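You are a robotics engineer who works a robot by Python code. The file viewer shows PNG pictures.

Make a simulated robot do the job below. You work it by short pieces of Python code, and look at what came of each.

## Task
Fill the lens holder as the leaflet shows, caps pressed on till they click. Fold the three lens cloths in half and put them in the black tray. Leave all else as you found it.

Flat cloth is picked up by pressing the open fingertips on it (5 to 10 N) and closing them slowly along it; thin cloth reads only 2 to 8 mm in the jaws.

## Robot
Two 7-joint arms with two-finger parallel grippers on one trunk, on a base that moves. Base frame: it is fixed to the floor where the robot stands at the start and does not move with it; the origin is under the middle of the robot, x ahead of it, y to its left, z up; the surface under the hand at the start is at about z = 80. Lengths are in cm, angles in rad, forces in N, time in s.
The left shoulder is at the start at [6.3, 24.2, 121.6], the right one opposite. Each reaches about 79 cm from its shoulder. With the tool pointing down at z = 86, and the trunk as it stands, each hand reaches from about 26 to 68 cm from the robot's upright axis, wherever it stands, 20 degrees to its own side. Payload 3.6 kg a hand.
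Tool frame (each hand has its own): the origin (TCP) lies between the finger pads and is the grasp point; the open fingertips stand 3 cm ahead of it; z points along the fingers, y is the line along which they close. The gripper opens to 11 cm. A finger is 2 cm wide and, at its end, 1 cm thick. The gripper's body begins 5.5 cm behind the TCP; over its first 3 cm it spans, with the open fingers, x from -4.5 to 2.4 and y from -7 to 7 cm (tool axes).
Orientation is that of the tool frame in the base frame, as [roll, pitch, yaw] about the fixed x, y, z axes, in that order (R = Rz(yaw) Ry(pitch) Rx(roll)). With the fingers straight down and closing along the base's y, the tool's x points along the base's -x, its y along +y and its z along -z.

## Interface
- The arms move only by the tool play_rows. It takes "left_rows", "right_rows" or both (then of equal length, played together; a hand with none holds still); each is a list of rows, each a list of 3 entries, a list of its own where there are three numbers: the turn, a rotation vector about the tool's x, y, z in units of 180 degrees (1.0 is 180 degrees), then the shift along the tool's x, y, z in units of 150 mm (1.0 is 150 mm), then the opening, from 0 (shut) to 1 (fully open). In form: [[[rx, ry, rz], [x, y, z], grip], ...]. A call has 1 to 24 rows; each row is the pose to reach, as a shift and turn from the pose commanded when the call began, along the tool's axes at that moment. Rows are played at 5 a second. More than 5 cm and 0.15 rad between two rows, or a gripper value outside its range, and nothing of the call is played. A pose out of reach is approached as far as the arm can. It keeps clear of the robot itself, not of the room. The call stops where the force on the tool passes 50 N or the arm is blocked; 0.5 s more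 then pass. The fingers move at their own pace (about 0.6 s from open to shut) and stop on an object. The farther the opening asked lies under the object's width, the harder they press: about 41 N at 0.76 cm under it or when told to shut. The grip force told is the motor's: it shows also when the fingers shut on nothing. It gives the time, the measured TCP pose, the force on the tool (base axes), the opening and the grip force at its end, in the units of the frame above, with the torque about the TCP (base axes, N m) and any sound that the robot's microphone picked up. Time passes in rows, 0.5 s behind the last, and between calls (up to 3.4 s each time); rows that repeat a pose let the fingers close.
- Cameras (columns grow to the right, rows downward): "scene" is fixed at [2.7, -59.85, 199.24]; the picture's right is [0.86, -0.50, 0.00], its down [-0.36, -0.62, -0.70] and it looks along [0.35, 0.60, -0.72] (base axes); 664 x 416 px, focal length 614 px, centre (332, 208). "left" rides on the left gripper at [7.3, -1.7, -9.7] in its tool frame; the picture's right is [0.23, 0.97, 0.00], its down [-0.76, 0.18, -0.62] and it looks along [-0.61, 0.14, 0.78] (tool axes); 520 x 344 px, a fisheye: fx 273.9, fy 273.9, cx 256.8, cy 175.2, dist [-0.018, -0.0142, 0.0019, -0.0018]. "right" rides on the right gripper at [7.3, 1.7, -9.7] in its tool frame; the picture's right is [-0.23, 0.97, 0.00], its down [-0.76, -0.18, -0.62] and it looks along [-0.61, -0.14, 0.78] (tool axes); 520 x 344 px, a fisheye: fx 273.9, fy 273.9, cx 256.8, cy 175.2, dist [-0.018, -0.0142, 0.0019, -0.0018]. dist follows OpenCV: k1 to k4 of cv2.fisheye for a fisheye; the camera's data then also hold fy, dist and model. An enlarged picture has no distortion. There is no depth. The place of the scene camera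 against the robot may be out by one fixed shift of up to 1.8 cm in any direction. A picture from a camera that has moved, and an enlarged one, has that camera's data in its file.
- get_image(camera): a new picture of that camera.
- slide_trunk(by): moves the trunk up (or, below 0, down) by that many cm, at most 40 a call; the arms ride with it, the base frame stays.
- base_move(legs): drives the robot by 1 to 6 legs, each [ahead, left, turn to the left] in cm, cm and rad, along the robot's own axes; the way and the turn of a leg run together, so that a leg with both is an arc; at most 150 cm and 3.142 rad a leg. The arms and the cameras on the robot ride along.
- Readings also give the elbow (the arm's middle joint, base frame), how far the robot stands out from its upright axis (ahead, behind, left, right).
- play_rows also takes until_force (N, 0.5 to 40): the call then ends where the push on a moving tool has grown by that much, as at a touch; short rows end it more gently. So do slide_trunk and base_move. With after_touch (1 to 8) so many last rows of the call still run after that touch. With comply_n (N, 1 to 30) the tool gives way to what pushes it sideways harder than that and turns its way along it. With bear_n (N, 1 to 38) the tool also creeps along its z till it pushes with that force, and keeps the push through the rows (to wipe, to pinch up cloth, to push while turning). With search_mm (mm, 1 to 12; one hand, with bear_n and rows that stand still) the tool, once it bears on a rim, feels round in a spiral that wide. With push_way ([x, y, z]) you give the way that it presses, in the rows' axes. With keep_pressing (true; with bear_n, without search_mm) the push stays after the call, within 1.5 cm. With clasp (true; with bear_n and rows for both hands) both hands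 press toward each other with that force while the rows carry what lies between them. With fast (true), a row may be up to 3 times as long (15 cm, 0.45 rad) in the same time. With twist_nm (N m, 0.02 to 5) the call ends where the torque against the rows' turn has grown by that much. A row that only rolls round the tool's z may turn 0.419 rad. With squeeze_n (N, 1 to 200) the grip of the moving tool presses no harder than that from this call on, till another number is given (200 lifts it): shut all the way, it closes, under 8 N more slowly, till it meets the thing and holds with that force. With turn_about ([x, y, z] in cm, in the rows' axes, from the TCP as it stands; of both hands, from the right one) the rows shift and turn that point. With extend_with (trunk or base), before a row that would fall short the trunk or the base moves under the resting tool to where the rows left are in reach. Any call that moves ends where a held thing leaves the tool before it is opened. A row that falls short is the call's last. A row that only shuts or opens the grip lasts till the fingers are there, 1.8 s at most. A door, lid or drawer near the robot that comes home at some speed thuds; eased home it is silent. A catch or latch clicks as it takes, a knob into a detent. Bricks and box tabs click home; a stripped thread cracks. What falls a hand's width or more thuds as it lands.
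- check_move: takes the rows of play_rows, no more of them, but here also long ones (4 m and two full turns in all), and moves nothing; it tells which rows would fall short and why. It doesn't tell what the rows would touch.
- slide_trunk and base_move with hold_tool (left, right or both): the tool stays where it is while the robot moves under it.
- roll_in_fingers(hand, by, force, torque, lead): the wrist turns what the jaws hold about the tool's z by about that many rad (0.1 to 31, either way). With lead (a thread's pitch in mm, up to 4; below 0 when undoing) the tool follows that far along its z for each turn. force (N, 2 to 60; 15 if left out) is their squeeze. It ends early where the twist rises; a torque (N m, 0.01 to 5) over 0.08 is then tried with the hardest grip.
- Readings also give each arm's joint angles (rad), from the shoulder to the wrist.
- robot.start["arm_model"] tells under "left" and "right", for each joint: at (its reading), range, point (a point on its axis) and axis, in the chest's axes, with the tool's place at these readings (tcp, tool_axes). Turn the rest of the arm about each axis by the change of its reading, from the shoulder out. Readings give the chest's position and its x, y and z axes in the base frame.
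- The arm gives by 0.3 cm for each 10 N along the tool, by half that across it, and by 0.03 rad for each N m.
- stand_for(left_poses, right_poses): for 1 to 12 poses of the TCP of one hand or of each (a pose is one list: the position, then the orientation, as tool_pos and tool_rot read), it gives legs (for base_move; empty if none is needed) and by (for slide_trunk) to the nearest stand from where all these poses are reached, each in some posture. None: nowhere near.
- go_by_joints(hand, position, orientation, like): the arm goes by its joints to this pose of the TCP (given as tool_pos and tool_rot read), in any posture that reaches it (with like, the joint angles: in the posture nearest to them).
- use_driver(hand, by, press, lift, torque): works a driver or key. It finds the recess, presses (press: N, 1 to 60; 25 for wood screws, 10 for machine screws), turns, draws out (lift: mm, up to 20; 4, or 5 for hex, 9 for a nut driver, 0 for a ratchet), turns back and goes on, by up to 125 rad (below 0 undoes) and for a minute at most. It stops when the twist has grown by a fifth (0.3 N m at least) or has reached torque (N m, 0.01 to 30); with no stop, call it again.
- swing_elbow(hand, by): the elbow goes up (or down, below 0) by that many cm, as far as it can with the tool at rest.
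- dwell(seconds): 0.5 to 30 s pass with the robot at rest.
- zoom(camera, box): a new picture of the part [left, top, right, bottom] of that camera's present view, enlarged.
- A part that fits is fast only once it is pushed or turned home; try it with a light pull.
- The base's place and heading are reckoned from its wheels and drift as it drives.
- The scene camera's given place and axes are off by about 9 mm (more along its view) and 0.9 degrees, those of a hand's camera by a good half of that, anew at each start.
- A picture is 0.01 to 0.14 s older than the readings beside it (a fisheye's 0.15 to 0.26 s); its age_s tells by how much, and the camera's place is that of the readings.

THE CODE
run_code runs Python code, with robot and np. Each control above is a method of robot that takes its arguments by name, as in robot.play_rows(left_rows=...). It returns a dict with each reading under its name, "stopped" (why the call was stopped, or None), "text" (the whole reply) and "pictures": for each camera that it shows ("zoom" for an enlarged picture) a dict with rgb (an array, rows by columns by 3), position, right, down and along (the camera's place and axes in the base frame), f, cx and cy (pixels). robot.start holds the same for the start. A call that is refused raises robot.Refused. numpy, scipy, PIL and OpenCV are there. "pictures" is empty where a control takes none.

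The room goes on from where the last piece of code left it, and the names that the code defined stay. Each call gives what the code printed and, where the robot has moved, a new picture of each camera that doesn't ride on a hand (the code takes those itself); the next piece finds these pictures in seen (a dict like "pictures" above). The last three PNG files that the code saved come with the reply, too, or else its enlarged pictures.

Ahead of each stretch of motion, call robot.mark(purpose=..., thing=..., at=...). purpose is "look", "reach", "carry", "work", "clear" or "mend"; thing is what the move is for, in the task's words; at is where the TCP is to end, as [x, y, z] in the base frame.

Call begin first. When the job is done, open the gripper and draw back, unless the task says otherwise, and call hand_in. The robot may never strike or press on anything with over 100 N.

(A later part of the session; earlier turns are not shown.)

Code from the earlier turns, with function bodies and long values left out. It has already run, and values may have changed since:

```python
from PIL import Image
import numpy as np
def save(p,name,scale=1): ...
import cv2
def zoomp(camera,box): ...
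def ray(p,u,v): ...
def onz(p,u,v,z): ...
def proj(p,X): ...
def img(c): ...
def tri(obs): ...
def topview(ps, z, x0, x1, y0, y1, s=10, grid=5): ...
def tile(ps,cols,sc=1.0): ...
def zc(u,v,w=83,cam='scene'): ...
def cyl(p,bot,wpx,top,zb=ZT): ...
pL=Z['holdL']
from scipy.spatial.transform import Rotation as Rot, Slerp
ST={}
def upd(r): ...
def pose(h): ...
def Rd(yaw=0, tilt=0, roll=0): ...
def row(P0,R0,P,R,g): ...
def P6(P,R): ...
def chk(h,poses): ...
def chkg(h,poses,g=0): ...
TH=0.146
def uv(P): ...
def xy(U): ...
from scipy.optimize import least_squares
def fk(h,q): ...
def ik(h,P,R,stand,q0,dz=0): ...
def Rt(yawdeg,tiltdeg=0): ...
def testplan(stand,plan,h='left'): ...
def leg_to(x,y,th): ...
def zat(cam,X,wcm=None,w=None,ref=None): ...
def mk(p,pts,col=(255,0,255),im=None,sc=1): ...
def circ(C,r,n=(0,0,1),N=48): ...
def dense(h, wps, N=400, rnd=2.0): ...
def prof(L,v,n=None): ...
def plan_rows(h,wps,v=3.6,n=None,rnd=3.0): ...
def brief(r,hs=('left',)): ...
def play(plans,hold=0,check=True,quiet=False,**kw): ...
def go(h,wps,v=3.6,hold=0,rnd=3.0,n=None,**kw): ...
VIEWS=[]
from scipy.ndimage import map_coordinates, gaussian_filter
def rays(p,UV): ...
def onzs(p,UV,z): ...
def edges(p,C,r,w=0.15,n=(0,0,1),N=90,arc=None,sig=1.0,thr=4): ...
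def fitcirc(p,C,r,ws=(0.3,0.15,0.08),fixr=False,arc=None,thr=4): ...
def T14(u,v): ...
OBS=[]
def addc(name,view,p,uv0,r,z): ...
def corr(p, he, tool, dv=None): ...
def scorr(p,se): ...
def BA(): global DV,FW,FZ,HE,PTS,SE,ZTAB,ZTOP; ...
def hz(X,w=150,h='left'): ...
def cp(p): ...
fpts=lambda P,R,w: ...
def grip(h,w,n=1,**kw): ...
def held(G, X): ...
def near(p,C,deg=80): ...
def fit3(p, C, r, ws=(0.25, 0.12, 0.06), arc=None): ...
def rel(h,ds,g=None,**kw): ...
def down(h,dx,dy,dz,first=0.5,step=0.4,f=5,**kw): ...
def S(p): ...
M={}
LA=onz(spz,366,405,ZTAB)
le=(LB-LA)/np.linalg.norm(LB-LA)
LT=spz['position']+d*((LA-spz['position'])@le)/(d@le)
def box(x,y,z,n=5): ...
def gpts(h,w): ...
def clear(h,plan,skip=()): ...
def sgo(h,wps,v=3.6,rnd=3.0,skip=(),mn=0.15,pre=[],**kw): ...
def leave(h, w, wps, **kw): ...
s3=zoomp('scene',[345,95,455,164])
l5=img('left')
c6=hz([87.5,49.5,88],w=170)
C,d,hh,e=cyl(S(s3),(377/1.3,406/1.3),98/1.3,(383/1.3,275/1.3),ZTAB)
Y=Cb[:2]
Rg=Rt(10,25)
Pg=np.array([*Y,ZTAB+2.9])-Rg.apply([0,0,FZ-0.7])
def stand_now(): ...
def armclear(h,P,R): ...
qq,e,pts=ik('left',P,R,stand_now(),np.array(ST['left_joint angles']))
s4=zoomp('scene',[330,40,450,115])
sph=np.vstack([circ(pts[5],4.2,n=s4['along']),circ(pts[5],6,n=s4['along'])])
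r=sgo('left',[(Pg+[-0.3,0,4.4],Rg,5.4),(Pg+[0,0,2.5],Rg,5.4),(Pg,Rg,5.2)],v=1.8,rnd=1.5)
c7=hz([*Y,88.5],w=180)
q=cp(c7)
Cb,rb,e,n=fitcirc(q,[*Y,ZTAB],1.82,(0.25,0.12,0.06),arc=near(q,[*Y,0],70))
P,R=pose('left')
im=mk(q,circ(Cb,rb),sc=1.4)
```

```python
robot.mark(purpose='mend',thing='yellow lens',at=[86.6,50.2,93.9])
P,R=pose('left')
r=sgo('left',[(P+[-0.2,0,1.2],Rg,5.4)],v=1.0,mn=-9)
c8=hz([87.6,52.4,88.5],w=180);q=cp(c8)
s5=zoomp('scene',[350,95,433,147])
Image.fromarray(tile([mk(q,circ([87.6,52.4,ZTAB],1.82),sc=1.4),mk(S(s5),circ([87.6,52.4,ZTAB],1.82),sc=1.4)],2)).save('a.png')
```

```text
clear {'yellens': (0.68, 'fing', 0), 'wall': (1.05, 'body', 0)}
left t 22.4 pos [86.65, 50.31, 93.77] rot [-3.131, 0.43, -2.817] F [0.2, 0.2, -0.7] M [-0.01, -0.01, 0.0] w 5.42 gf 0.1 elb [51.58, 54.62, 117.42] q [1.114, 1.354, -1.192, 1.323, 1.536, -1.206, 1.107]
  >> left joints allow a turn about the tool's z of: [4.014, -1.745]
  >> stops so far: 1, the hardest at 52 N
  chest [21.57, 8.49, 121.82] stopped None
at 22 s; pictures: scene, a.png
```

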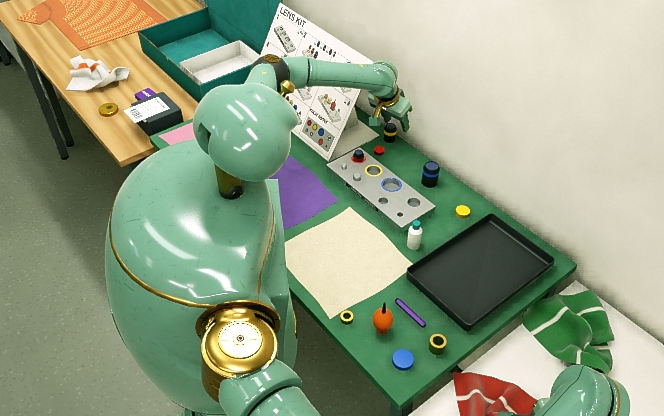

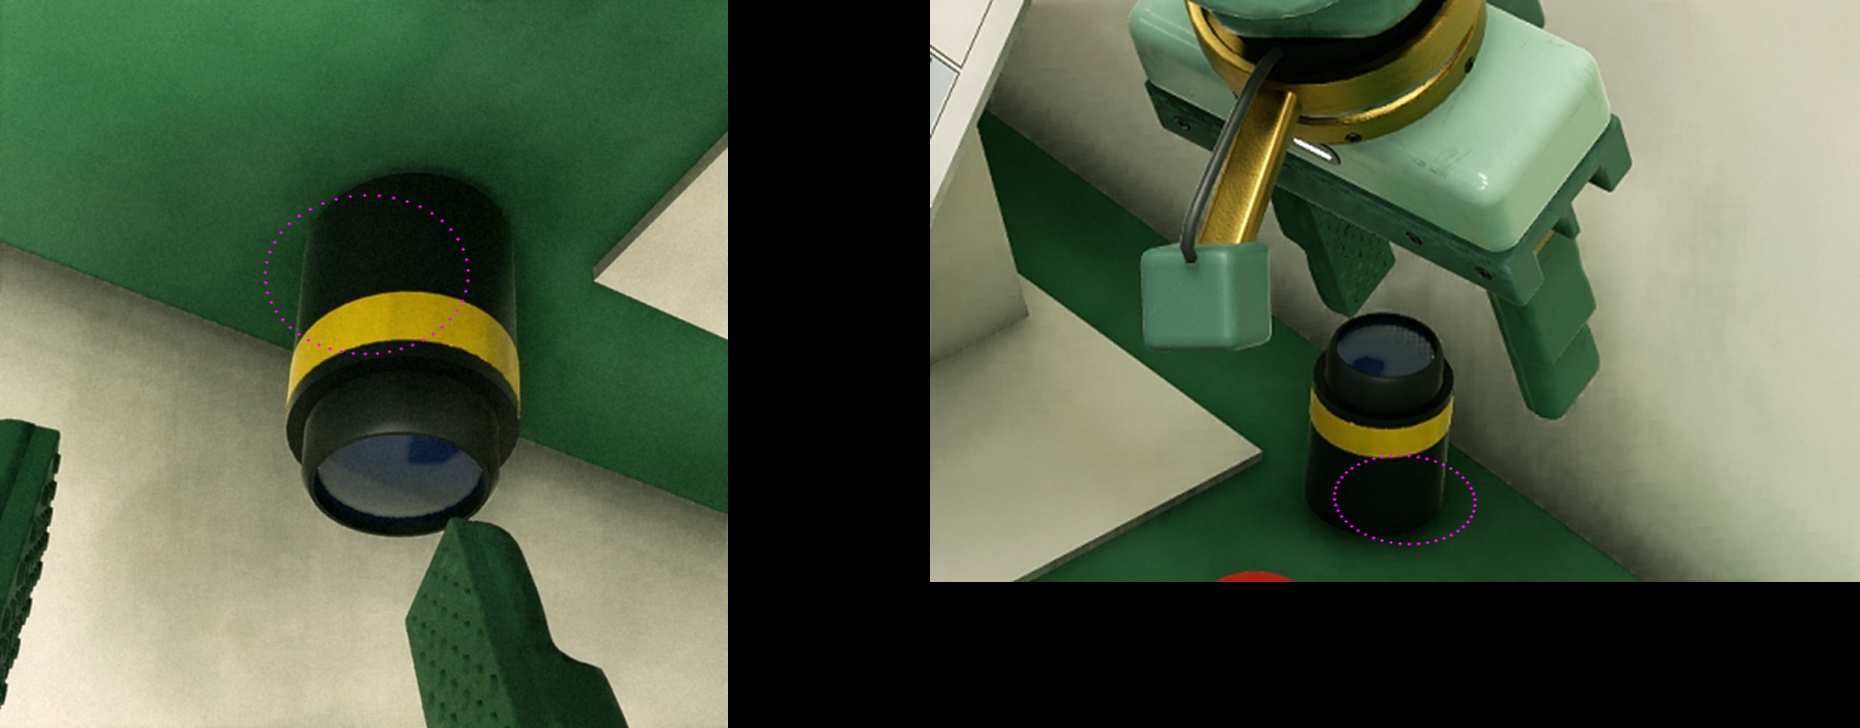

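```python
for p in (cp(c7),cp(c8),S(s5)):
    Cb,rb,e,n=fitcirc(p,[87.05,53.05,ZTAB+2.55],1.84,(0.3,0.15,0.08),arc=near(p,[87,53,0],70),fixr=True);print('band',Cb.round(2),e,n)
    Cb,rb,e,n=fitcirc(p,[87.05,53.05,ZTAB],1.82,(0.3,0.15,0.08),arc=near(p,[87,53,0],70),fixr=True);print(Cb.round(2),e,n,uv(Cb))
Y=fitcirc(cp(c8),[87.05,53.05,ZTAB],1.82,(0.3,0.15,0.08),arc=near(cp(c8),[87,53,0],70),fixr=True)[0][:2];M['yellens']['c']=Y
print('stand corner',uv(onz(cp(c8),593/1.4,277/1.4,ZTAB)))
for yw in (0,10,20,30):
  for tl in (25,32,40):
    R=Rt(yw,tl);Pq=np.array([*Y,ZTAB+3.0])-R.apply([0,0,FZ-0.7])
    print(yw,tl,end=' ');clear('left',[(Pq+[0,0,dz],R,5.0/11) for dz in(0,1.5,3)],skip=('yellens',));print('     ',end='');armclear('left',Pq,R)
```

```text
band [86.94 53.18 88.49] 0.03101315289227502 21
[87.   53.04 85.94] 0.025189587969124183 28 [93.79466985 39.81786016 85.93778775]
band [86.89 52.82 88.49] 0.007565129950450444 35
[87.14 53.12 85.94] 0.02948981148232055 31 [93.9425731  39.8781439  85.93778775]
band [87.1  53.1  88.49] 0.006227916167780956 35
[87.07 53.04 85.94] 0.00838902493401772 35 [93.86397645 39.8088661  85.93778775]
stand corner [92.32401335 42.53662833 85.93778775]
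0 25 clear {'leaflet': (0.04, 'wrist', 0), 'wall': (1.55, 'body', 2), 'table': (1.94, 'fing', 0), 'redlens': (2.83, 'cam', 0)}
     forearm axis to leaflet 3.6 elbow [ 59.  47. 116.] wrist [ 85.5  39.9 107. ] [ 1.01  1.34 -1.2   1.19  1.61 -0.98  0.72]
0 32 clear {'leaflet': (0.08, 'wrist', 2), 'redlens': (1.21, 'cam', 0), 'wall': (1.68, 'fing', 0), 'table': (1.88, 'fing', 0)}
     forearm axis to leaflet 4.0 elbow [ 58.  48. 117.] wrist [ 83.4  39.9 105.9] [ 0.98  1.4  -1.25  1.3   1.42 -0.79  0.84]
0 40 clear {'redlens': (-0.04, 'cam', 0), 'leaflet': (0.05, 'wrist', 1), 'holder': (1.59, 'cam', 0), 'wall': (1.69, 'fing', 2), 'table': (1.82, 'fing', 0)}
     forearm axis to leaflet 4.6 elbow [ 57.  49. 118.] wrist [ 81.1  39.9 104.2] [ 0.93  1.44 -1.28  1.39  1.11 -0.62  1.07]
10 25 clear {'wall': (0.6, 'body', 2), 'leaflet': (0.74, 'wrist', 2), 'table': (1.94, 'fing', 0), 'redlens': (2.93, 'cam', 0)}
     forearm axis to leaflet 4.9 elbow [ 59.  46. 116.] wrist [ 85.6  38.4 107. ] [ 1.04  1.32 -1.22  1.21  1.52 -1.05  1.  ]
10 32 clear {'leaflet': (0.85, 'wrist', 1), 'wall': (1.09, 'fing', 0), 'redlens': (1.32, 'cam', 0), 'table': (1.88, 'fing', 0)}
     forearm axis to leaflet 5.6 elbow [ 58.  47. 117.] wrist [ 83.5  38.  105.9] [ 0.99  1.37 -1.25  1.32  1.31 -0.91  1.15]
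10 40 clear {'redlens': (0.3, 'cam', 0), 'leaflet': (1.03, 'wrist', 2), 'wall': (1.1, 'fing', 2), 'holder': (1.59, 'cam', 0), 'table': (1.82, 'fing', 0)}
     forearm axis to leaflet 6.4 elbow [ 58.  48. 117.] wrist [ 81.3  37.7 104.2] [ 0.93  1.41 -1.26  1.41  1.01 -0.8   1.38]
20 25 clear {'wall': (-0.28, 'body', 2), 'leaflet': (1.85, 'wrist', 2), 'table': (1.94, 'fing', 0)}
     forearm axis to leaflet 6.2 elbow [ 60.  46. 116.] wrist [ 86.  37. 107.] [ 1.06  1.3  -1.23  1.21  1.46 -1.14  1.25]
20 32 clear {'wall': (0.56, 'fing', 2), 'redlens': (1.67, 'cam', 0), 'table': (1.88, 'fing', 0), 'leaflet': (2.26, 'wrist', 2)}
     forearm axis to leaflet 7.1 elbow [ 59.  47. 116.] wrist [ 84.   36.3 105.9] [ 1.01  1.34 -1.24  1.32  1.25 -1.05  1.4 ]
20 40 clear {'wall': (0.56, 'fing', 0), 'redlens': (0.98, 'cam', 0), 'holder': (1.59, 'cam', 0), 'table': (1.82, 'fing', 0), 'leaflet': (2.58, 'wrist', 2)}
     forearm axis to leaflet 8.1 elbow [ 58.  47. 116.] wrist [ 81.9  35.5 104.2] [ 0.95  1.36 -1.24  1.41  0.99 -0.98  1.62]
30 25 clear {'wall': (-1.07, 'body', 0), 'table': (1.94, 'fing', 0), 'leaflet': (2.92, 'wrist', 2)}
     forearm axis to leaflet 7.2 elbow [ 60.  45. 115.] wrist [ 86.6  35.7 107. ] [ 1.09  1.26 -1.23  1.19  1.43 -1.24  1.47]
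30 32 clear {'wall': (-0.24, 'body', 2), 'table': (1.88, 'fing', 0)}
     forearm axis to leaflet 8.4 elbow [ 60.  46. 116.] wrist [ 84.8  34.6 105.9] [ 1.04  1.29 -1.24  1.29  1.24 -1.19  1.62]
30 40 clear {'wall': (0.1, 'fing', 2), 'holder': (1.59, 'cam', 0), 'table': (1.82, 'fing', 0)}
     forearm axis to leaflet 9.6 elbow [ 59.  46. 115.] wrist [ 82.8  33.5 104.2] [ 0.98  1.31 -1.23  1.38  1.02 -1.17  1.81]
at 22 s; pictures: none, as the robot has not moved
```

```python
Y=np.array([87.06,53.05]);M['yellens']['c']=Y
Rg=Rt(20,33);Pg=np.array([*Y,ZTAB+3.0])-Rg.apply([0,0,FZ-0.7])
robot.mark(purpose='reach',thing='yellow lens',at=Pg.round(1).tolist())
r=sgo('left',[(Pg+[-0.2,0,3.9],Rg,5.2),(Pg+[0,0,2.0],Rg,5.0),(Pg,Rg,5.0)],v=1.0,rnd=1.0,until_force=8)
c7=hz([*Y,88.5],w=180);q=cp(c7)
P,R=pose('left')
im=mk(q,np.vstack([circ([*Y,ZTAB],1.82),circ([*Y,ZTAB+3.65],1.82)]),sc=1.4);Image.fromarray(mk(q,fpts(P,R,r['left_grip_width']),(0,255,255),im,1.4)).save('a.png')
```

```text
clear {'wall': (0.65, 'fing', 12), 'yellens': (0.68, 'fing', 9), 'redlens': (1.45, 'cam', 12), 'table': (1.87, 'fing', 12), 'leaflet': (2.21, 'wrist', 7)}
left t 26.1 pos [86.59, 52.8, 89.7] rot [3.136, 0.577, -2.651] F [0.1, -0.2, -0.5] M [0.04, -0.02, 0.03] w 5.11 gf 0.1 elb [51.3, 54.61, 116.1] q [1.005, 1.339, -1.239, 1.325, 1.222, -1.035, 1.419]
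  >> left joints allow a turn about the tool's z of: [4.363, -1.571]
  >> stops so far: 1, the hardest at 52 N
  chest [21.55, 8.5, 121.83] stopped None
at 26 s; pictures: scene, a.png
```

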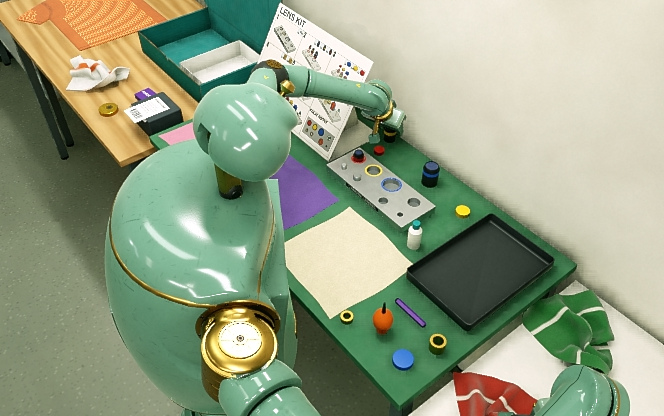

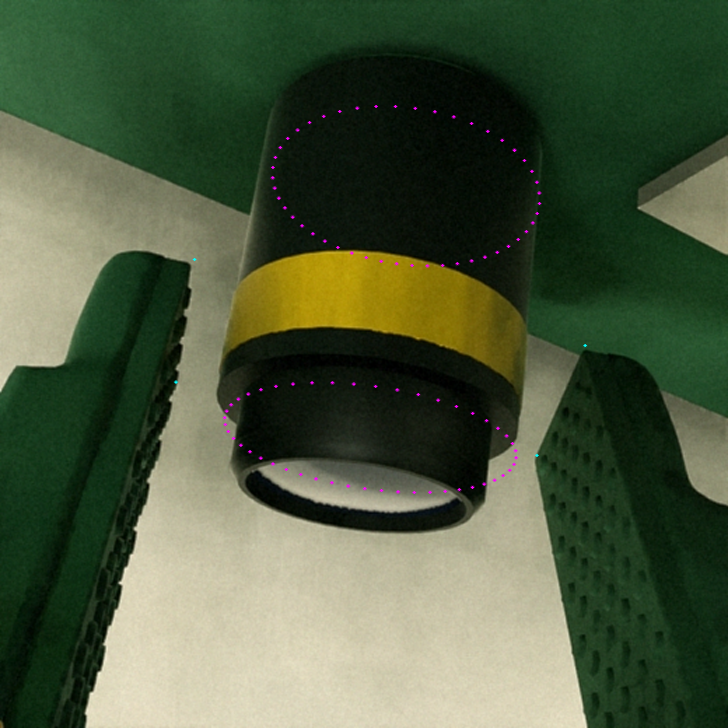

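```python
def imedges(p,X3,X3b,w,thr=1.0,sig=1.0):
    im=gaussian_filter(np.sqrt(p['rgb'].astype(float)+4)*16,(sig,sig,0));H,W=im.shape[:2]
    a=proj(p,X3);t=proj(p,X3b)-a;t/=np.linalg.norm(t,axis=1)[:,None];nn=np.stack([-t[:,1],t[:,0]],1)
    ss=np.linspace(-w,w,int(4*w)+1);out=[]
    for i in range(len(a)):
        qq=a[i]+ss[:,None]*nn[i]
        if qq.min()<2 or qq[:,0].max()>W-3 or qq[:,1].max()>H-3: continue
        v=np.stack([map_coordinates(im[...,k],[qq[:,1],qq[:,0]],order=1) for k in range(3)],1)
        g=np.linalg.norm(np.gradient(v,axis=0),axis=1)*2;g=np.convolve(g,[.25,.5,.25],'same');j=np.argmax(g)
        if 1<j<len(ss)-2 and g[j]>thr: out.append((i,qq[j],nn[i]))
    return out
def fitm(p,C,circles,ws=(14,7,4),sz=None,axis=(0,0,1),show=False):
    # circles: (dz,r,deg): near arc of +-deg (deg<0: far arc). sz: prior sigma on height (None = free)
    C=np.array(C,float);C0=C.copy();ax=np.array(axis,float);ax/=np.linalg.norm(ax)
    t=p['position']-C;t-=ax*(t@ax);t/=np.linalg.norm(t);b=np.cross(ax,t);A=[];B=[]
    for dz,r_,deg in circles:
        an=np.radians(np.arange(-abs(deg),abs(deg)+.1,4))+(np.pi if deg<0 else 0)
        for L,e_ in((A,0),(B,.01)): L+=list(dz*ax+r_*(np.cos(an+e_)[:,None]*t+np.sin(an+e_)[:,None]*b))
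    A=np.array(A);B=np.array(B)
    for w in ws:
        E=imedges(p,C+A,C+B,w);I=[e[0] for e in E];Q=np.array([e[1] for e in E]);Nn=np.array([e[2] for e in E])
        s=least_squares(lambda x:np.r_[((proj(p,x+A[I])-Q)*Nn).sum(1),0 if sz is None else 3*(x[2]-C0[2])/sz],C,loss='cauchy' if sz is None else 'soft_l1',f_scale=1.0);C=s.x
    print('  fit',C.round(2),'res px',np.median(abs(s.fun)).round(2),len(E),'/',len(A))
    return C,C+A
sp=S(s5)
Cs,_=fitm(sp,[*Y,ZTAB],[(0,1.82,70)],sz=0.001)
Ca,_=fitm(sp,[*Y,ZTAB+2.6],[(0,1.83,70)],sz=0.001);t=(sp['position']-Ca);ha=Ca[2]+((Cs-Ca)[:2]@t[:2])/(t[:2]@t[:2])*t[2]-ZTAB
Cc,_=fitm(sp,[*Y,ZTAB+3.4],[(0,1.83,70)],ws=(7,4),sz=0.001);hb=Cc[2]+((Cs-Cc)[:2]@t[:2])/(t[:2]@t[:2])*t[2]-ZTAB
print('band heights',ha,hb)
YM=[(0,1.82,60),(ha,1.83,75),(hb,1.83,75)]
C8,X8=fitm(cp(c8),[86.85,52.9,ZTAB-.1],YM,ws=(12,7,4))
C7,X7=fitm(cp(c7),[86.7,52.85,ZTAB-.4],YM,ws=(20,12,7,4))
Image.fromarray(tile([mk(cp(c8),X8,sc=1.3),mk(cp(c7),X7,sc=1.3)],2)).save('a.png')
```

```text
fit [87.07 53.05 85.94] res px 0.04 36 / 36
  fit [87.05 53.04 88.54] res px 0.07 36 / 36
  fit [87.17 53.2  89.34] res px 0.42 36 / 36
band heights 2.5899403958138407 3.539741834677983
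  fit [86.67 52.64 86.2 ] res px 0.46 106 / 107
  fit [86.68 52.67 85.67] res px 0.48 102 / 107
at 26 s; pictures: a.png
```

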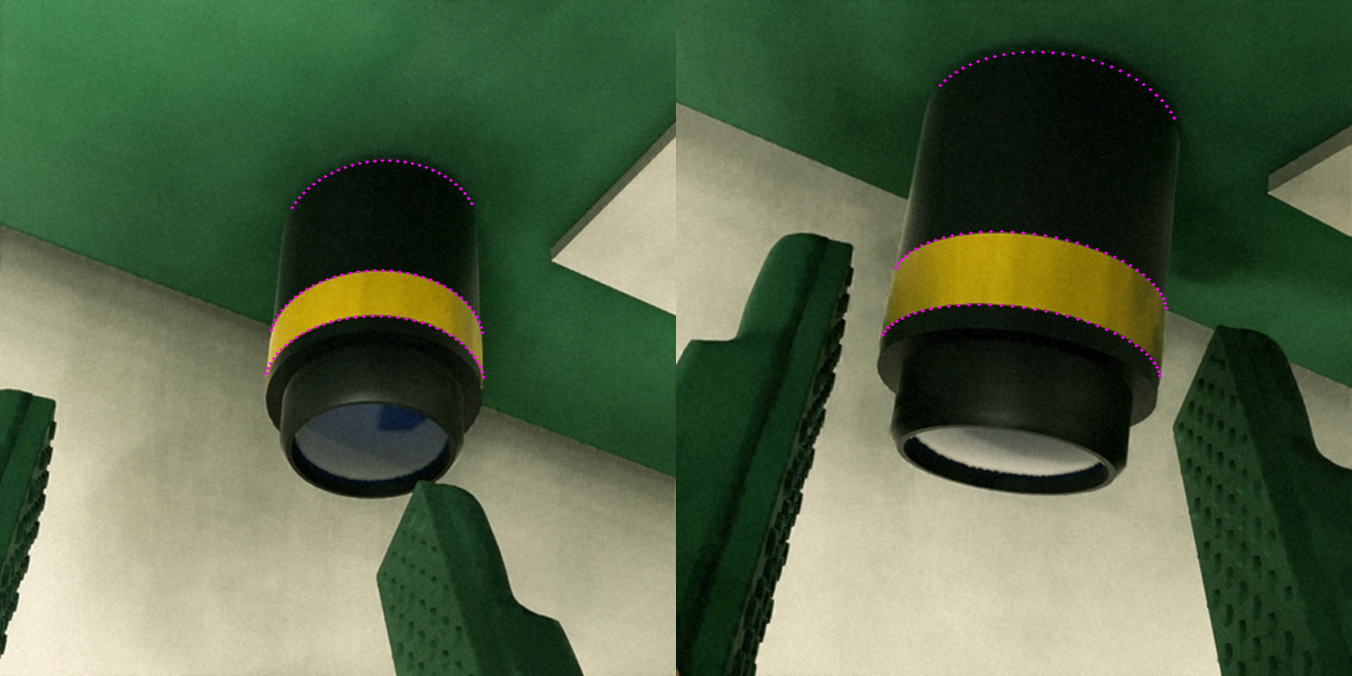

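```python
r=grip('left',0,squeeze_n=18)
c9=hz([*Y,88.5],w=180);G1=pose('left');s6=zoomp('scene',[350,95,433,147])
C9,X9=fitm(cp(c9),C7,YM,ws=(25,14,7,4))
print('in tool',G1[1].inv().apply(C9-G1[0]).round(2))
Image.fromarray(tile([mk(cp(c9),X9,sc=1.3),mk(S(s6),circ([*Y,ZTAB],1.82),sc=1.3)],2)).save('a.png')
```

```text
left t 28.0 pos [86.58, 52.78, 89.79] rot [3.135, 0.576, -2.653] F [0.5, 0.6, -0.4] M [-0.05, 0.03, -0.02] w 3.51 gf 15.7 elb [51.3, 54.61, 116.1] q [1.007, 1.34, -1.237, 1.326, 1.225, -1.042, 1.417]
  >> left joints allow a turn about the tool's z of: [4.363, -1.571]
  >> stops so far: 1, the hardest at 52 N
  chest [21.57, 8.5, 121.82] stopped None
  fit [86.6  52.88 85.83] res px 0.48 100 / 107
in tool [2.1  0.06 3.36]
at 28 s; pictures: scene, a.png
```

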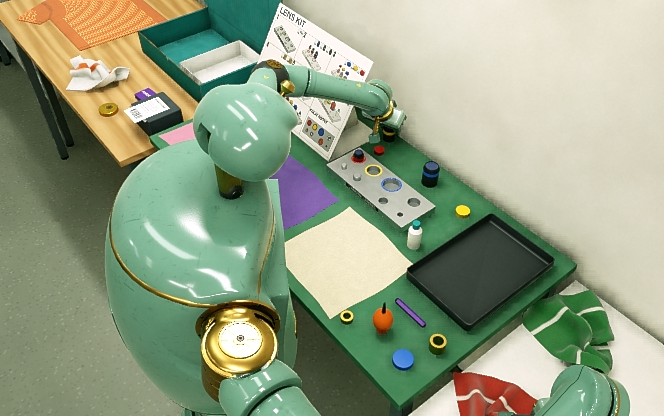

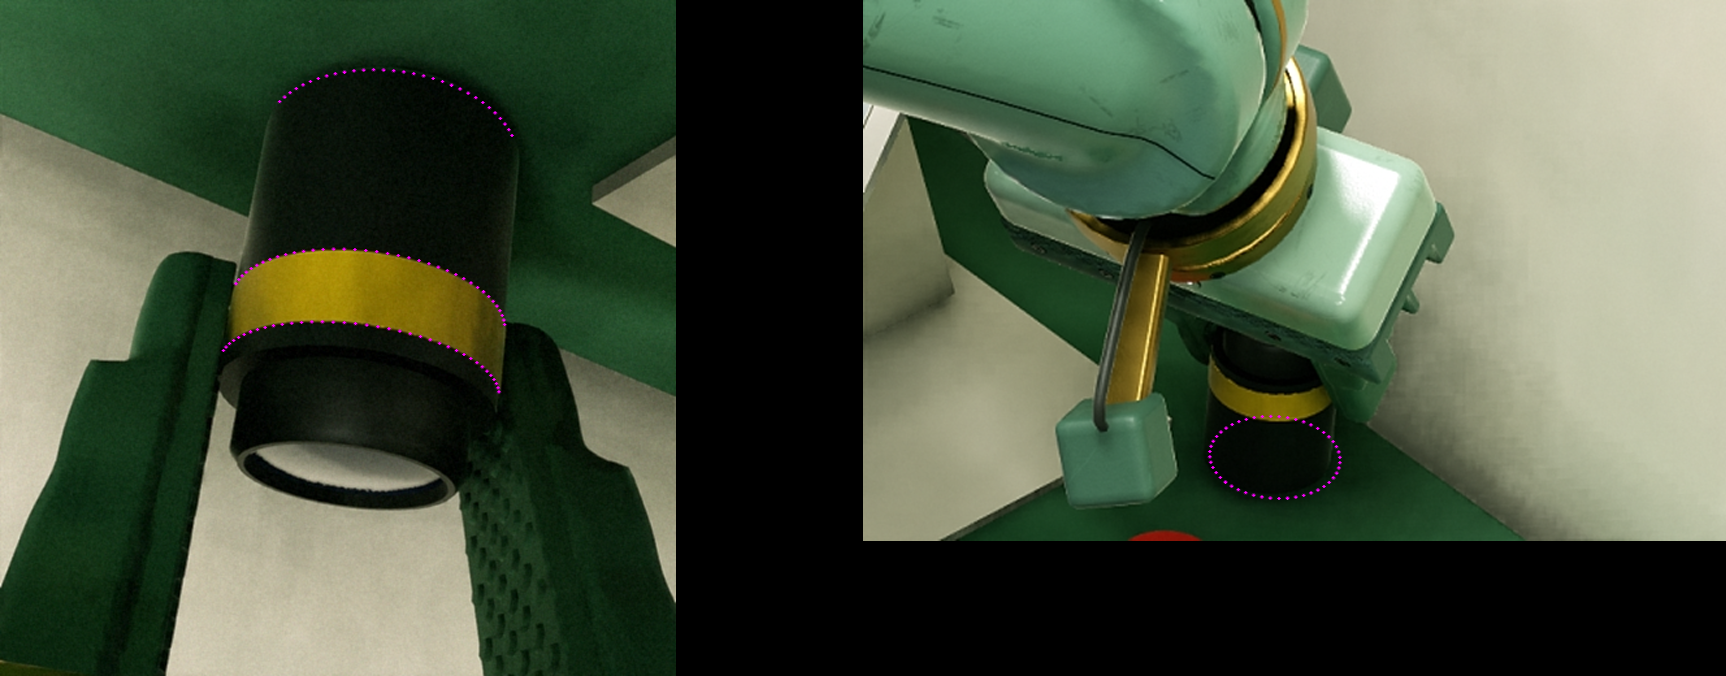

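```python
FT=G1[1].inv().apply(C9-G1[0])
def tcp_for(foot,R): return np.array(foot,float)-R.apply(FT)
Rh=Rot.from_euler('z',np.radians(-10))*G1[1]
H=PTS['Hyel']+np.r_[-0.45*np.array([np.cos(TH+.17),np.sin(TH+.17)]),-0.1]
Pt=tcp_for(H+[0,0,1.0],Rh);P,R=pose('left')
robot.mark(purpose='carry',thing='yellow lens',at=(Pt-[0,0,2.6]).round(1).tolist())
del M['yellens']
r=sgo('left',[(P+[-1.0,-0.8,4.0],R),(xy([87,32,95.5]),Rh),(Pt+[0,0,2],Rh),(Pt,Rh)],v=2.6,rnd=2.5,hold=1)
def footnow(): P,R=pose('left');return P+R.apply(FT)
c10=hz(H+[0,0,1.5],w=190);q=cp(c10);s7=zat('scene',[74.7,41.3,89],w=70)
F,XF=fitm(q,footnow(),YM,ws=(10,6,4));print('expected',footnow().round(2))
Cr,XR=fitm(q,H,[(0,2.305,110)],ws=(20,12,7,4))
Fs,XS=fitm(S(s7),PTS['Hyel']+[0,0,F[2]-Cr[2]],YM[:1],sz=0.001);print('hand delta',(Cr-F).round(2),'scene delta',(PTS['Hyel']-Fs).round(2))
Image.fromarray(tile([mk(q,np.vstack([XF,XR]),sc=1.3),mk(S(s7),XS,sc=1.3)],2)).save('a.png')
```

```text
clear {'wall': (0.97, 'body', 0), 'redlens': (1.71, 'cam', 0), 'table': (2.3, 'fing', 0), 'leaflet': (2.37, 'body', 5), 'holder': (2.93, 'fing', 24)}
left t 30.5 pos [73.54, 41.34, 93.15] rot [3.136, 0.578, -2.826] F [0.4, 0.4, -1.2] M [-0.04, 0.03, -0.01] w 3.51 gf 15.5 elb [46.4, 58.21, 120.7] q [0.923, 1.585, -1.255, 2.119, 1.061, -1.295, 1.92]
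  >> left joints allow a turn about the tool's z of: [4.887, -1.047]
  >> stops so far: 1, the hardest at 52 N
  chest [21.56, 8.5, 121.82] stopped None
  fit [73.57 41.42 89.2 ] res px 0.49 103 / 107
expected [73.59 41.44 89.19]
  fit [74.06 41.61 87.46] res px 0.93 37 / 56
  fit [73.72 41.16 90.07] res px 0.05 31 / 31
hand delta [ 0.5   0.19 -1.74] scene delta [ 0.35  0.4  -1.74]
at 31 s; pictures: scene, a.png
```

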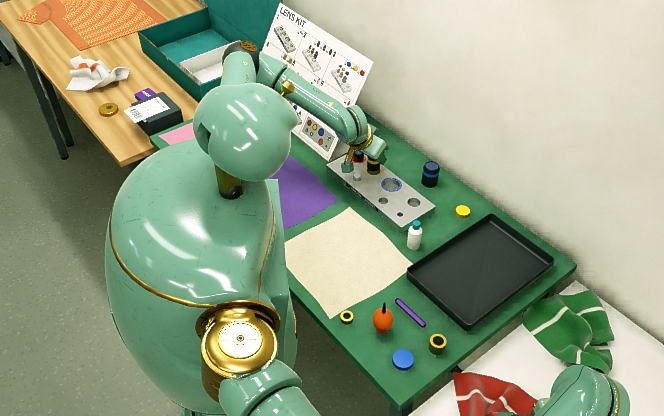

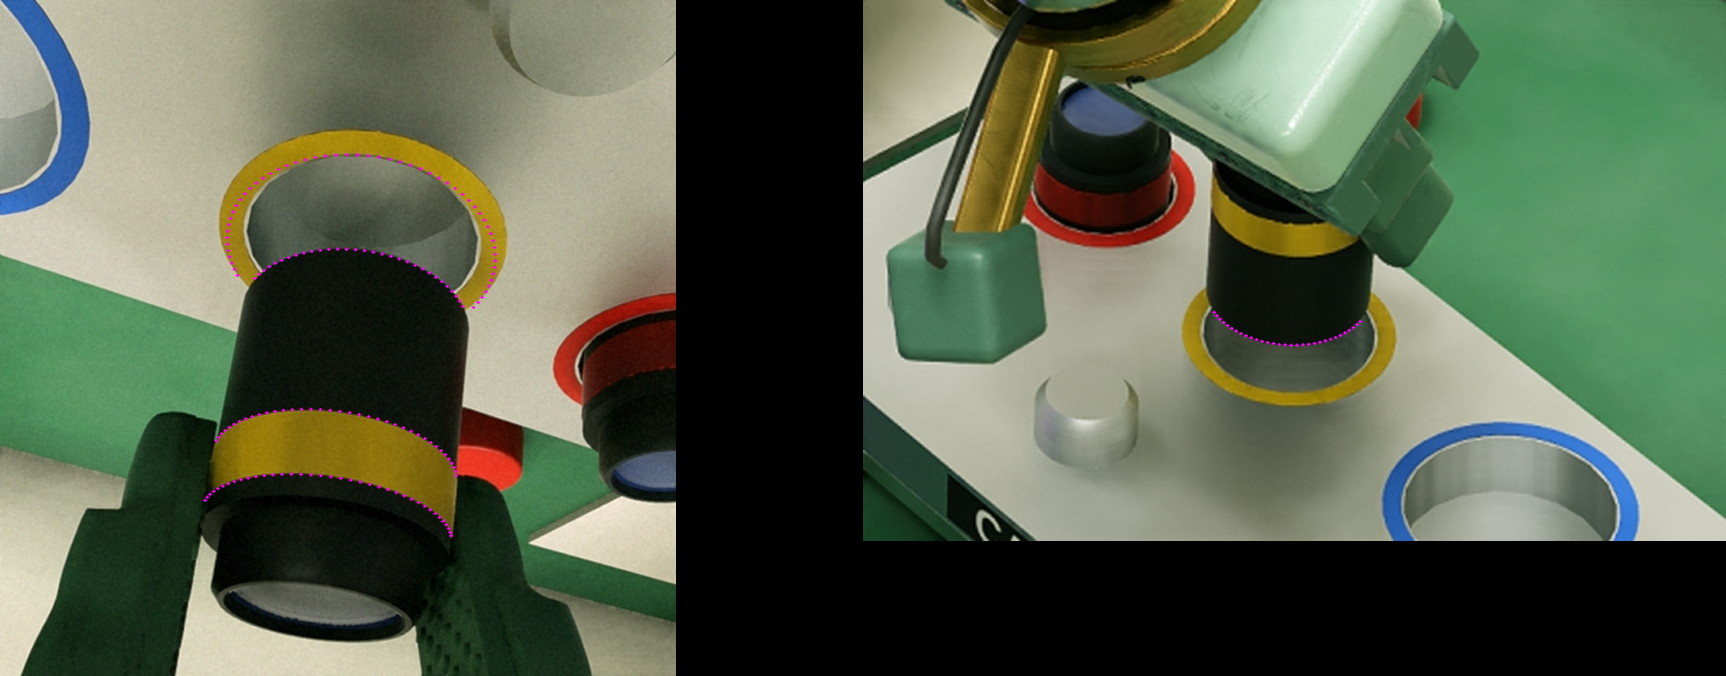

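```python
Cr,XR=fitm(q,H,[(0,2.305,115)],ws=(7,5,3))
for gap in (F[2]-Cr[2],):
    Fs,XS=fitm(S(s7),PTS['Hyel']+[0,0,gap],YM[:1],sz=0.001);print('hand delta',(Cr-F).round(2),'scene delta',(PTS['Hyel']-Fs).round(2))
Image.fromarray(tile([mk(q,np.vstack([XF,XR]),sc=1.3),mk(S(s7),XS,sc=1.3)],2)).save('a.png')
```

```text
fit [73.69 41.43 88.28] res px 0.9 28 / 58
  fit [74.24 41.91 89.25] res px 0.05 31 / 31
hand delta [ 0.12  0.01 -0.92] scene delta [-0.17 -0.35 -0.92]
at 31 s; pictures: a.png
```

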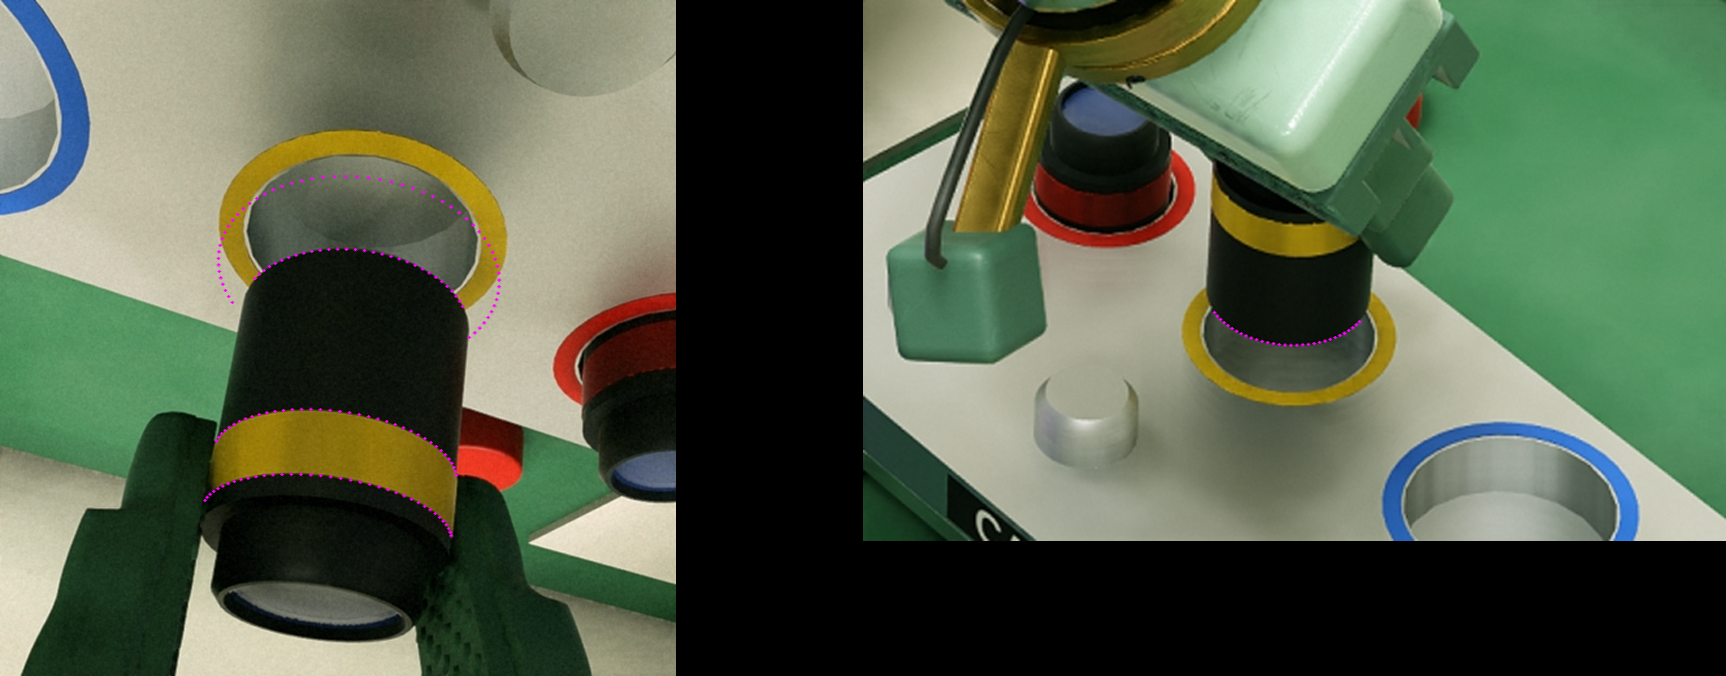

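```python
def init3(p,pts,r,C0,sc=1.0):
    pts=(np.array(pts,float)+.5)/sc-.5
    return least_squares(lambda x:np.r_[np.linalg.norm(onzs(p,pts,x[2])[:,:2]-x[:2],axis=1)-r,1e-3*(x-C0)],np.array(C0,float)).x
Cr,XR=fitm(q,init3(q,[(355,130),(220,220),(507,243),(240,283)],2.305,H,1.3),[(0,2.305,115)],ws=(6,4,3))
gap=F[2]-Cr[2]
Fs,XS=fitm(S(s7),PTS['Hyel']+[0,0,gap],YM[:1],sz=0.001);print('hand delta',(Cr-F).round(2),'scene delta',(PTS['Hyel']-Fs).round(2))
# the other rings, for the calibration
c11=hz(PTS['Hblue']-[.6,0,.3],w=130);c12=hz(PTS['Hred']-[.6,0,.3],w=130)
off=Cr-PTS['Hyel'];print('offset',off)
Cb_,XB=fitm(cp(c11),PTS['Hblue']+off,[(0,2.70,179)],ws=(10,6,3));Cr_,XRr=fitm(cp(c12),PTS['Hred']+off,[(0,2.009,100)],ws=(10,6,3))
print(Cb_-PTS['Hblue'],Cr_-PTS['Hred'])
Image.fromarray(tile([mk(q,np.vstack([XF,XR])),mk(cp(c11),XB),mk(cp(c12),XRr)],3)).save('a.png')
```

```text
fit [73.31 41.21 87.89] res px 0.48 58 / 58
  fit [73.99 41.56 89.64] res px 0.07 31 / 31
hand delta [-0.25 -0.21 -1.31] scene delta [ 0.08  0.   -1.31]
offset [-0.75352323 -0.34595868 -0.43434881]
  fit [74.35 34.2  87.97] res px 0.53 90 / 90
  fit [72.38 47.33 87.84] res px 0.09 51 / 51
[-0.80220657 -0.29326535 -0.35601446] [-0.72497705 -0.38957607 -0.49107659]
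at 31 s; pictures: a.png
```

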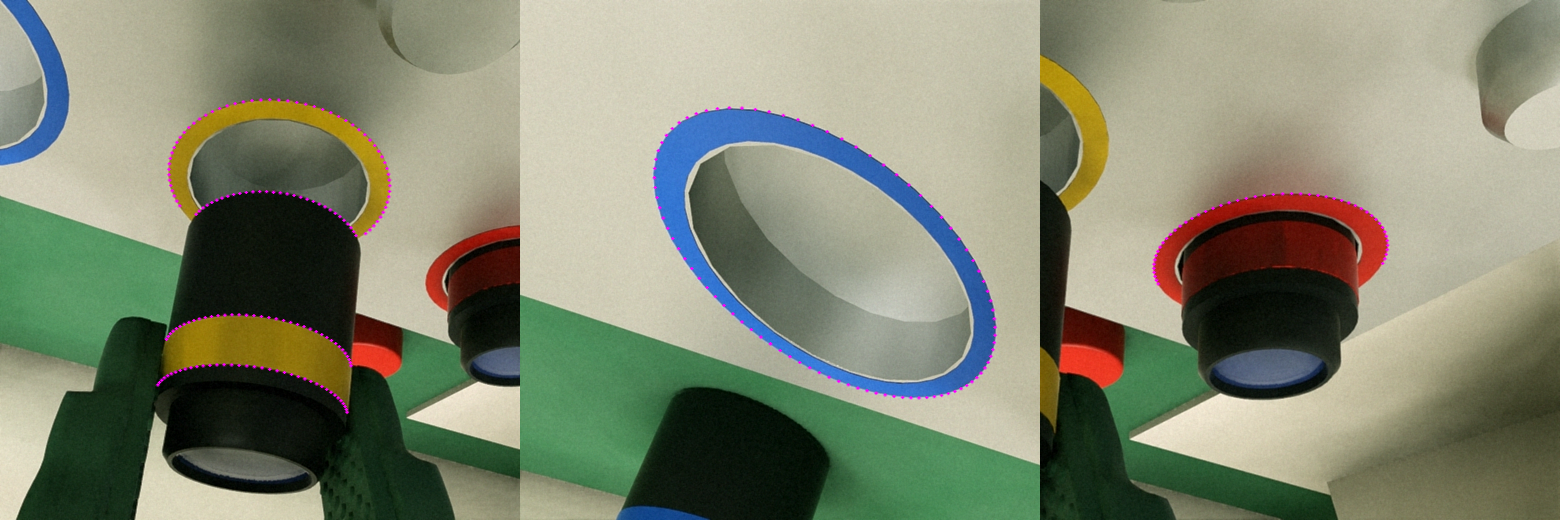

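```python
Rs,XRs=fitm(S(s7),PTS['Hyel'],[(0,2.305,110)],ws=(6,4,3),sz=0.001);print('ring in scene now - before',(Rs-PTS['Hyel']).round(3))
Rb,_=fitm(S(s7),PTS['Hblue'],[(0,2.70,-80)],ws=(6,4,3),sz=0.001);print((Rb-PTS['Hblue']).round(3))
Rb,_=fitm(S(pL),PTS['Hyel'],[(0,2.305,179)],ws=(6,4,3),sz=0.001);print((Rb-PTS['Hyel']).round(3))
Image.fromarray(tile([mk(S(s7),np.vstack([XRs,XS]),sc=2)],1)).save('a.png')
for r_ in (1.78,1.80,1.82):
    F2,_=fitm(q,F,[(0,r_-.02,60),(ha,r_,75),(hb,r_,75)],ws=(6,4,3))
```

```text
fit [74.04 41.52 88.33] res px 0.48 56 / 56
ring in scene now - before [-0.023 -0.044  0.   ]
  fit [75.18 34.5  88.33] res px 0.46 41 / 41
[0.028 0.007 0.   ]
  fit [74.06 41.55 88.33] res px 0.5 90 / 90
[-0.007 -0.005  0.   ]
  fit [73.48 41.38 89.22] res px 0.5 103 / 107
  fit [73.51 41.39 89.21] res px 0.39 101 / 107
  fit [73.53 41.4  89.22] res px 0.48 102 / 107
at 31 s; pictures: a.png
```

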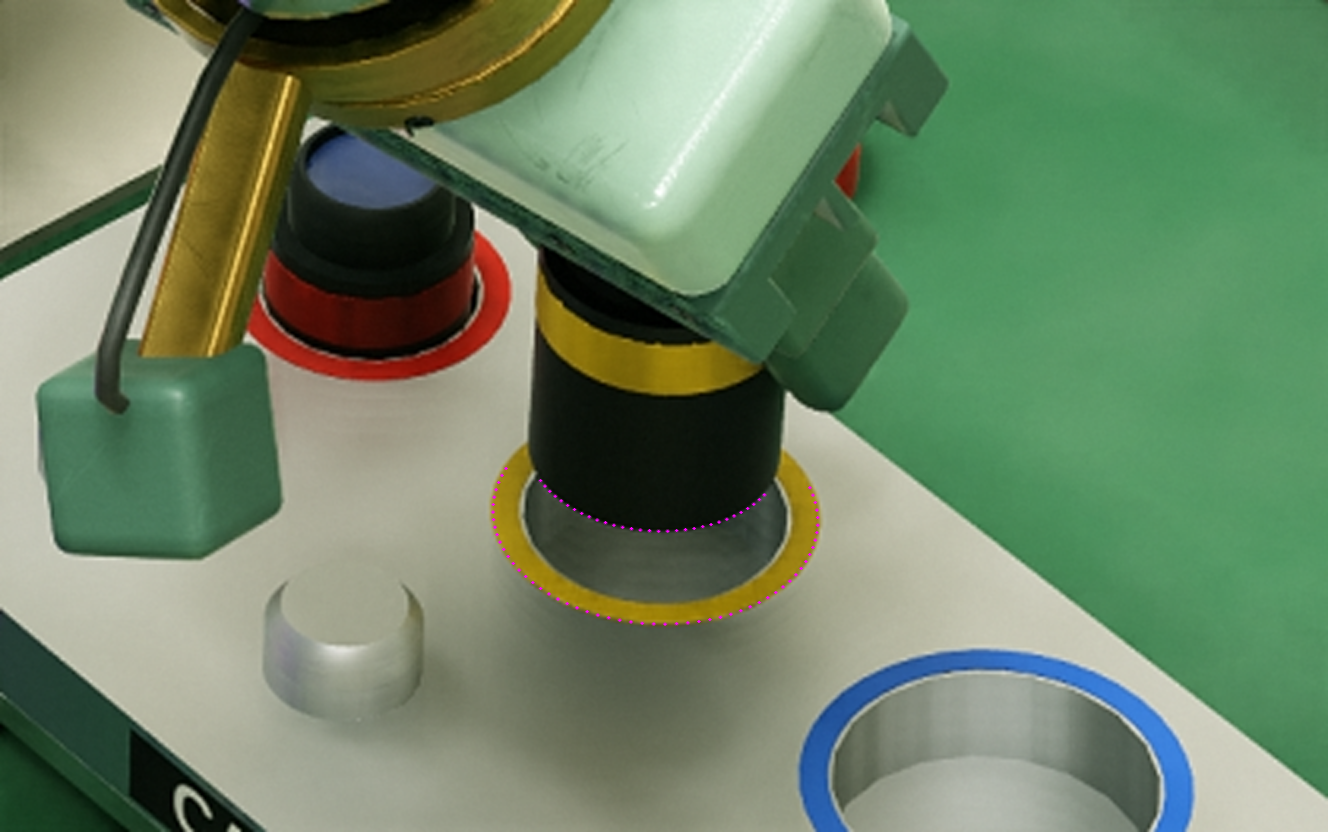

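```python
upd(robot.dwell(seconds=0.5));print(ST['left_tool_pos'],ST['left_tool_rot'])
c10=hz(H+[0,0,1.5],w=190);q=cp(c10);s7=zat('scene',[74.7,41.3,89],w=70)
YM=[(0,1.78,60),(ha,1.80,75),(hb,1.80,75)]
F,XF=fitm(q,footnow(),YM,ws=(10,6,4))
Cr,XR=fitm(q,Cr+[0,0,.15],[(0,2.305,115),(0,1.905,115)],ws=(12,6,4,3))
gap=F[2]-Cr[2]
Fs,XS=fitm(S(s7),PTS['Hyel']+[0,0,gap],YM[:1],sz=0.001);print('hand delta',(Cr-F).round(2),'scene delta',(PTS['Hyel']-Fs).round(2),'offset',Cr-PTS['Hyel'])
Image.fromarray(tile([mk(q,np.vstack([XF,XR]),sc=1.3),mk(S(s7),XS,sc=1.3)],2)).save('a.png')
```

```text
[73.55, 41.35, 93.17] [3.136, 0.578, -2.826]
  fit [73.52 41.4  89.24] res px 0.47 102 / 107
  fit [73.33 41.15 88.27] res px 0.36 91 / 116
  fit [74.19 41.86 89.29] res px 0.03 31 / 31
hand delta [-0.19 -0.25 -0.96] scene delta [-0.12 -0.3  -0.96] offset [-0.73967702 -0.41176341 -0.05602663]
at 31 s; pictures: scene, a.png
```

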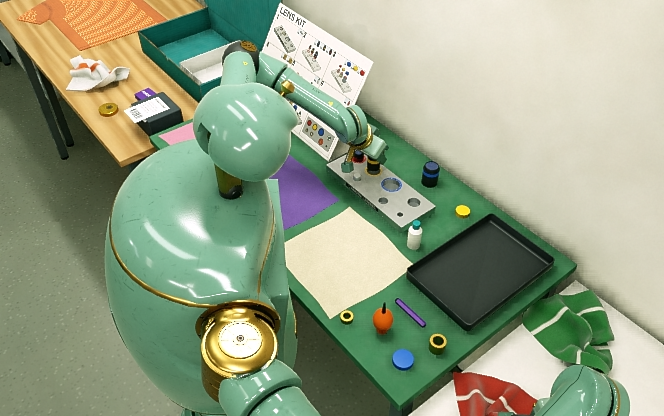

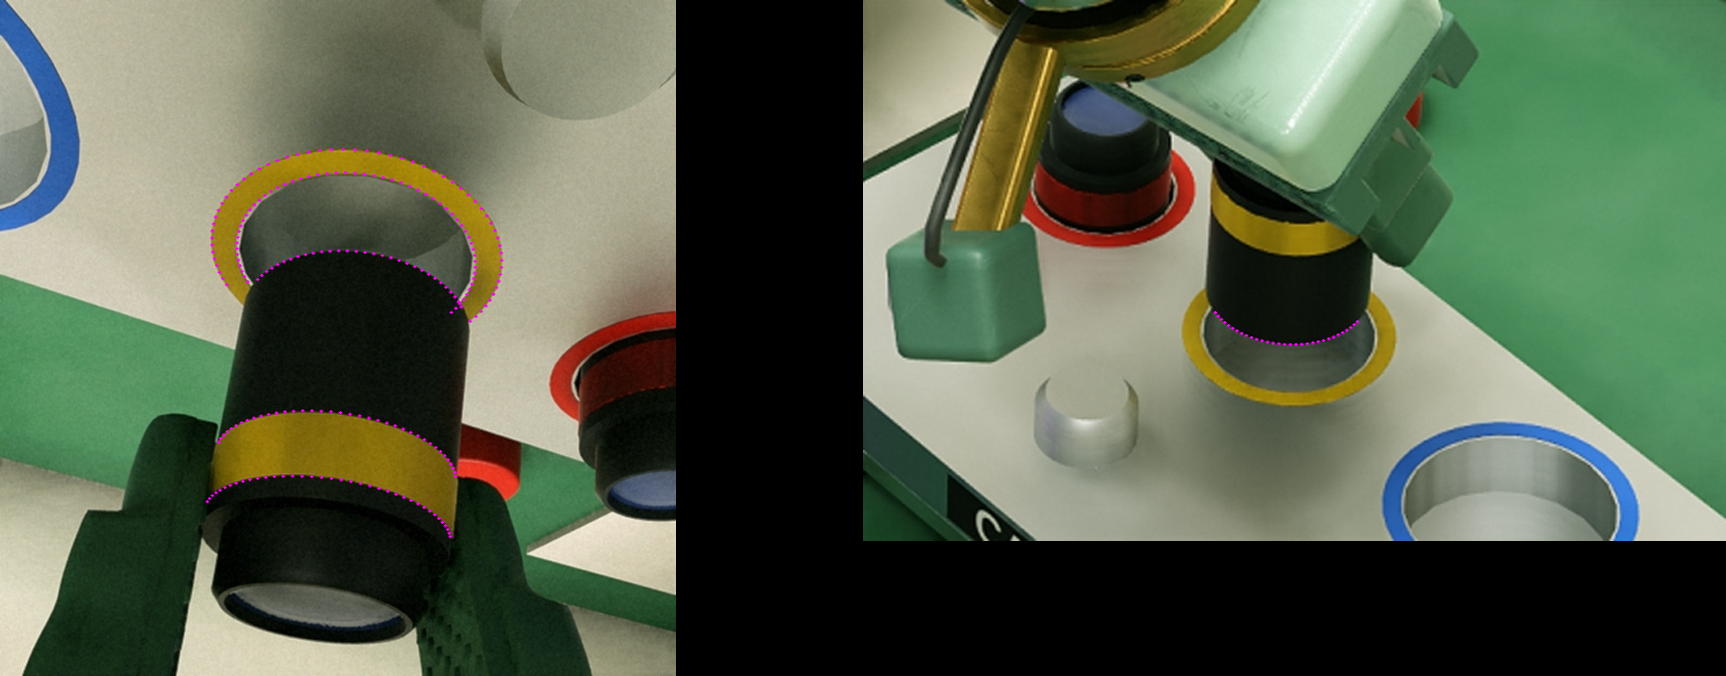

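```python
c11=hz(PTS['Hblue']-[.6,0,.3],w=130);c12=hz(PTS['Hred']-[.6,0,.3],w=130);off=Cr-PTS['Hyel']
Cb_,XB=fitm(cp(c11),PTS['Hblue']+off,[(0,2.70,179)],ws=(10,6,3));Cr_,XRr=fitm(cp(c12),PTS['Hred']+off,[(0,2.009,100)],ws=(10,6,3))
VIEWS.append({'tool':c10['tool'],'pics':[c10,c11,c12]});k=len(VIEWS)-1
OBS+= [('Hyel',k,c10,proj(q,Cr)[0],0.8),('Hblue',k,c11,proj(cp(c11),Cb_)[0],1.2),('Hred',k,c12,proj(cp(c12),Cr_)[0],1.2)]
r=down('left',-0.17,-0.26,2.9)
upd(robot.dwell(seconds=0.5))
c4=hz(H+[0,0,1],w=190);s2=zat('scene',[74.7,41.3,88.5],w=70)
Image.fromarray(tile([cv2.resize(c4['rgb'],None,fx=1.2,fy=1.2),cv2.resize(s2['rgb'],None,fx=1.2,fy=1.2)],2)).save('a.png')
```

```text
fit [74.35 34.14 88.35] res px 0.51 90 / 90
  fit [72.39 47.26 88.23] res px 0.03 51 / 51
left t 33.4 pos [73.41, 41.06, 90.63] rot [3.136, 0.58, -2.826] F [0.8, 0.9, -1.0] M [0.03, -0.07, -0.01] w 3.51 gf 15.6 elb [47.1, 57.79, 119.48] q [0.881, 1.543, -1.281, 2.086, 0.979, -1.264, 1.962]
  >> left joints allow a turn about the tool's z of: [4.887, -1.047]
  >> stops so far: 1, the hardest at 52 N
  >> stopped in row 8 (left hand): the force on the tool changed by as much as was asked; the commanded pose now lies on the row's line, as far along as the tool got
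  chest [21.56, 8.5, 121.82] stopped stopped in row 8 (left hand): the force on the tool changed by as much as was asked; the commanded pose now lies on the row's line, as far along as the tool got
at 34 s; pictures: scene, a.png
```

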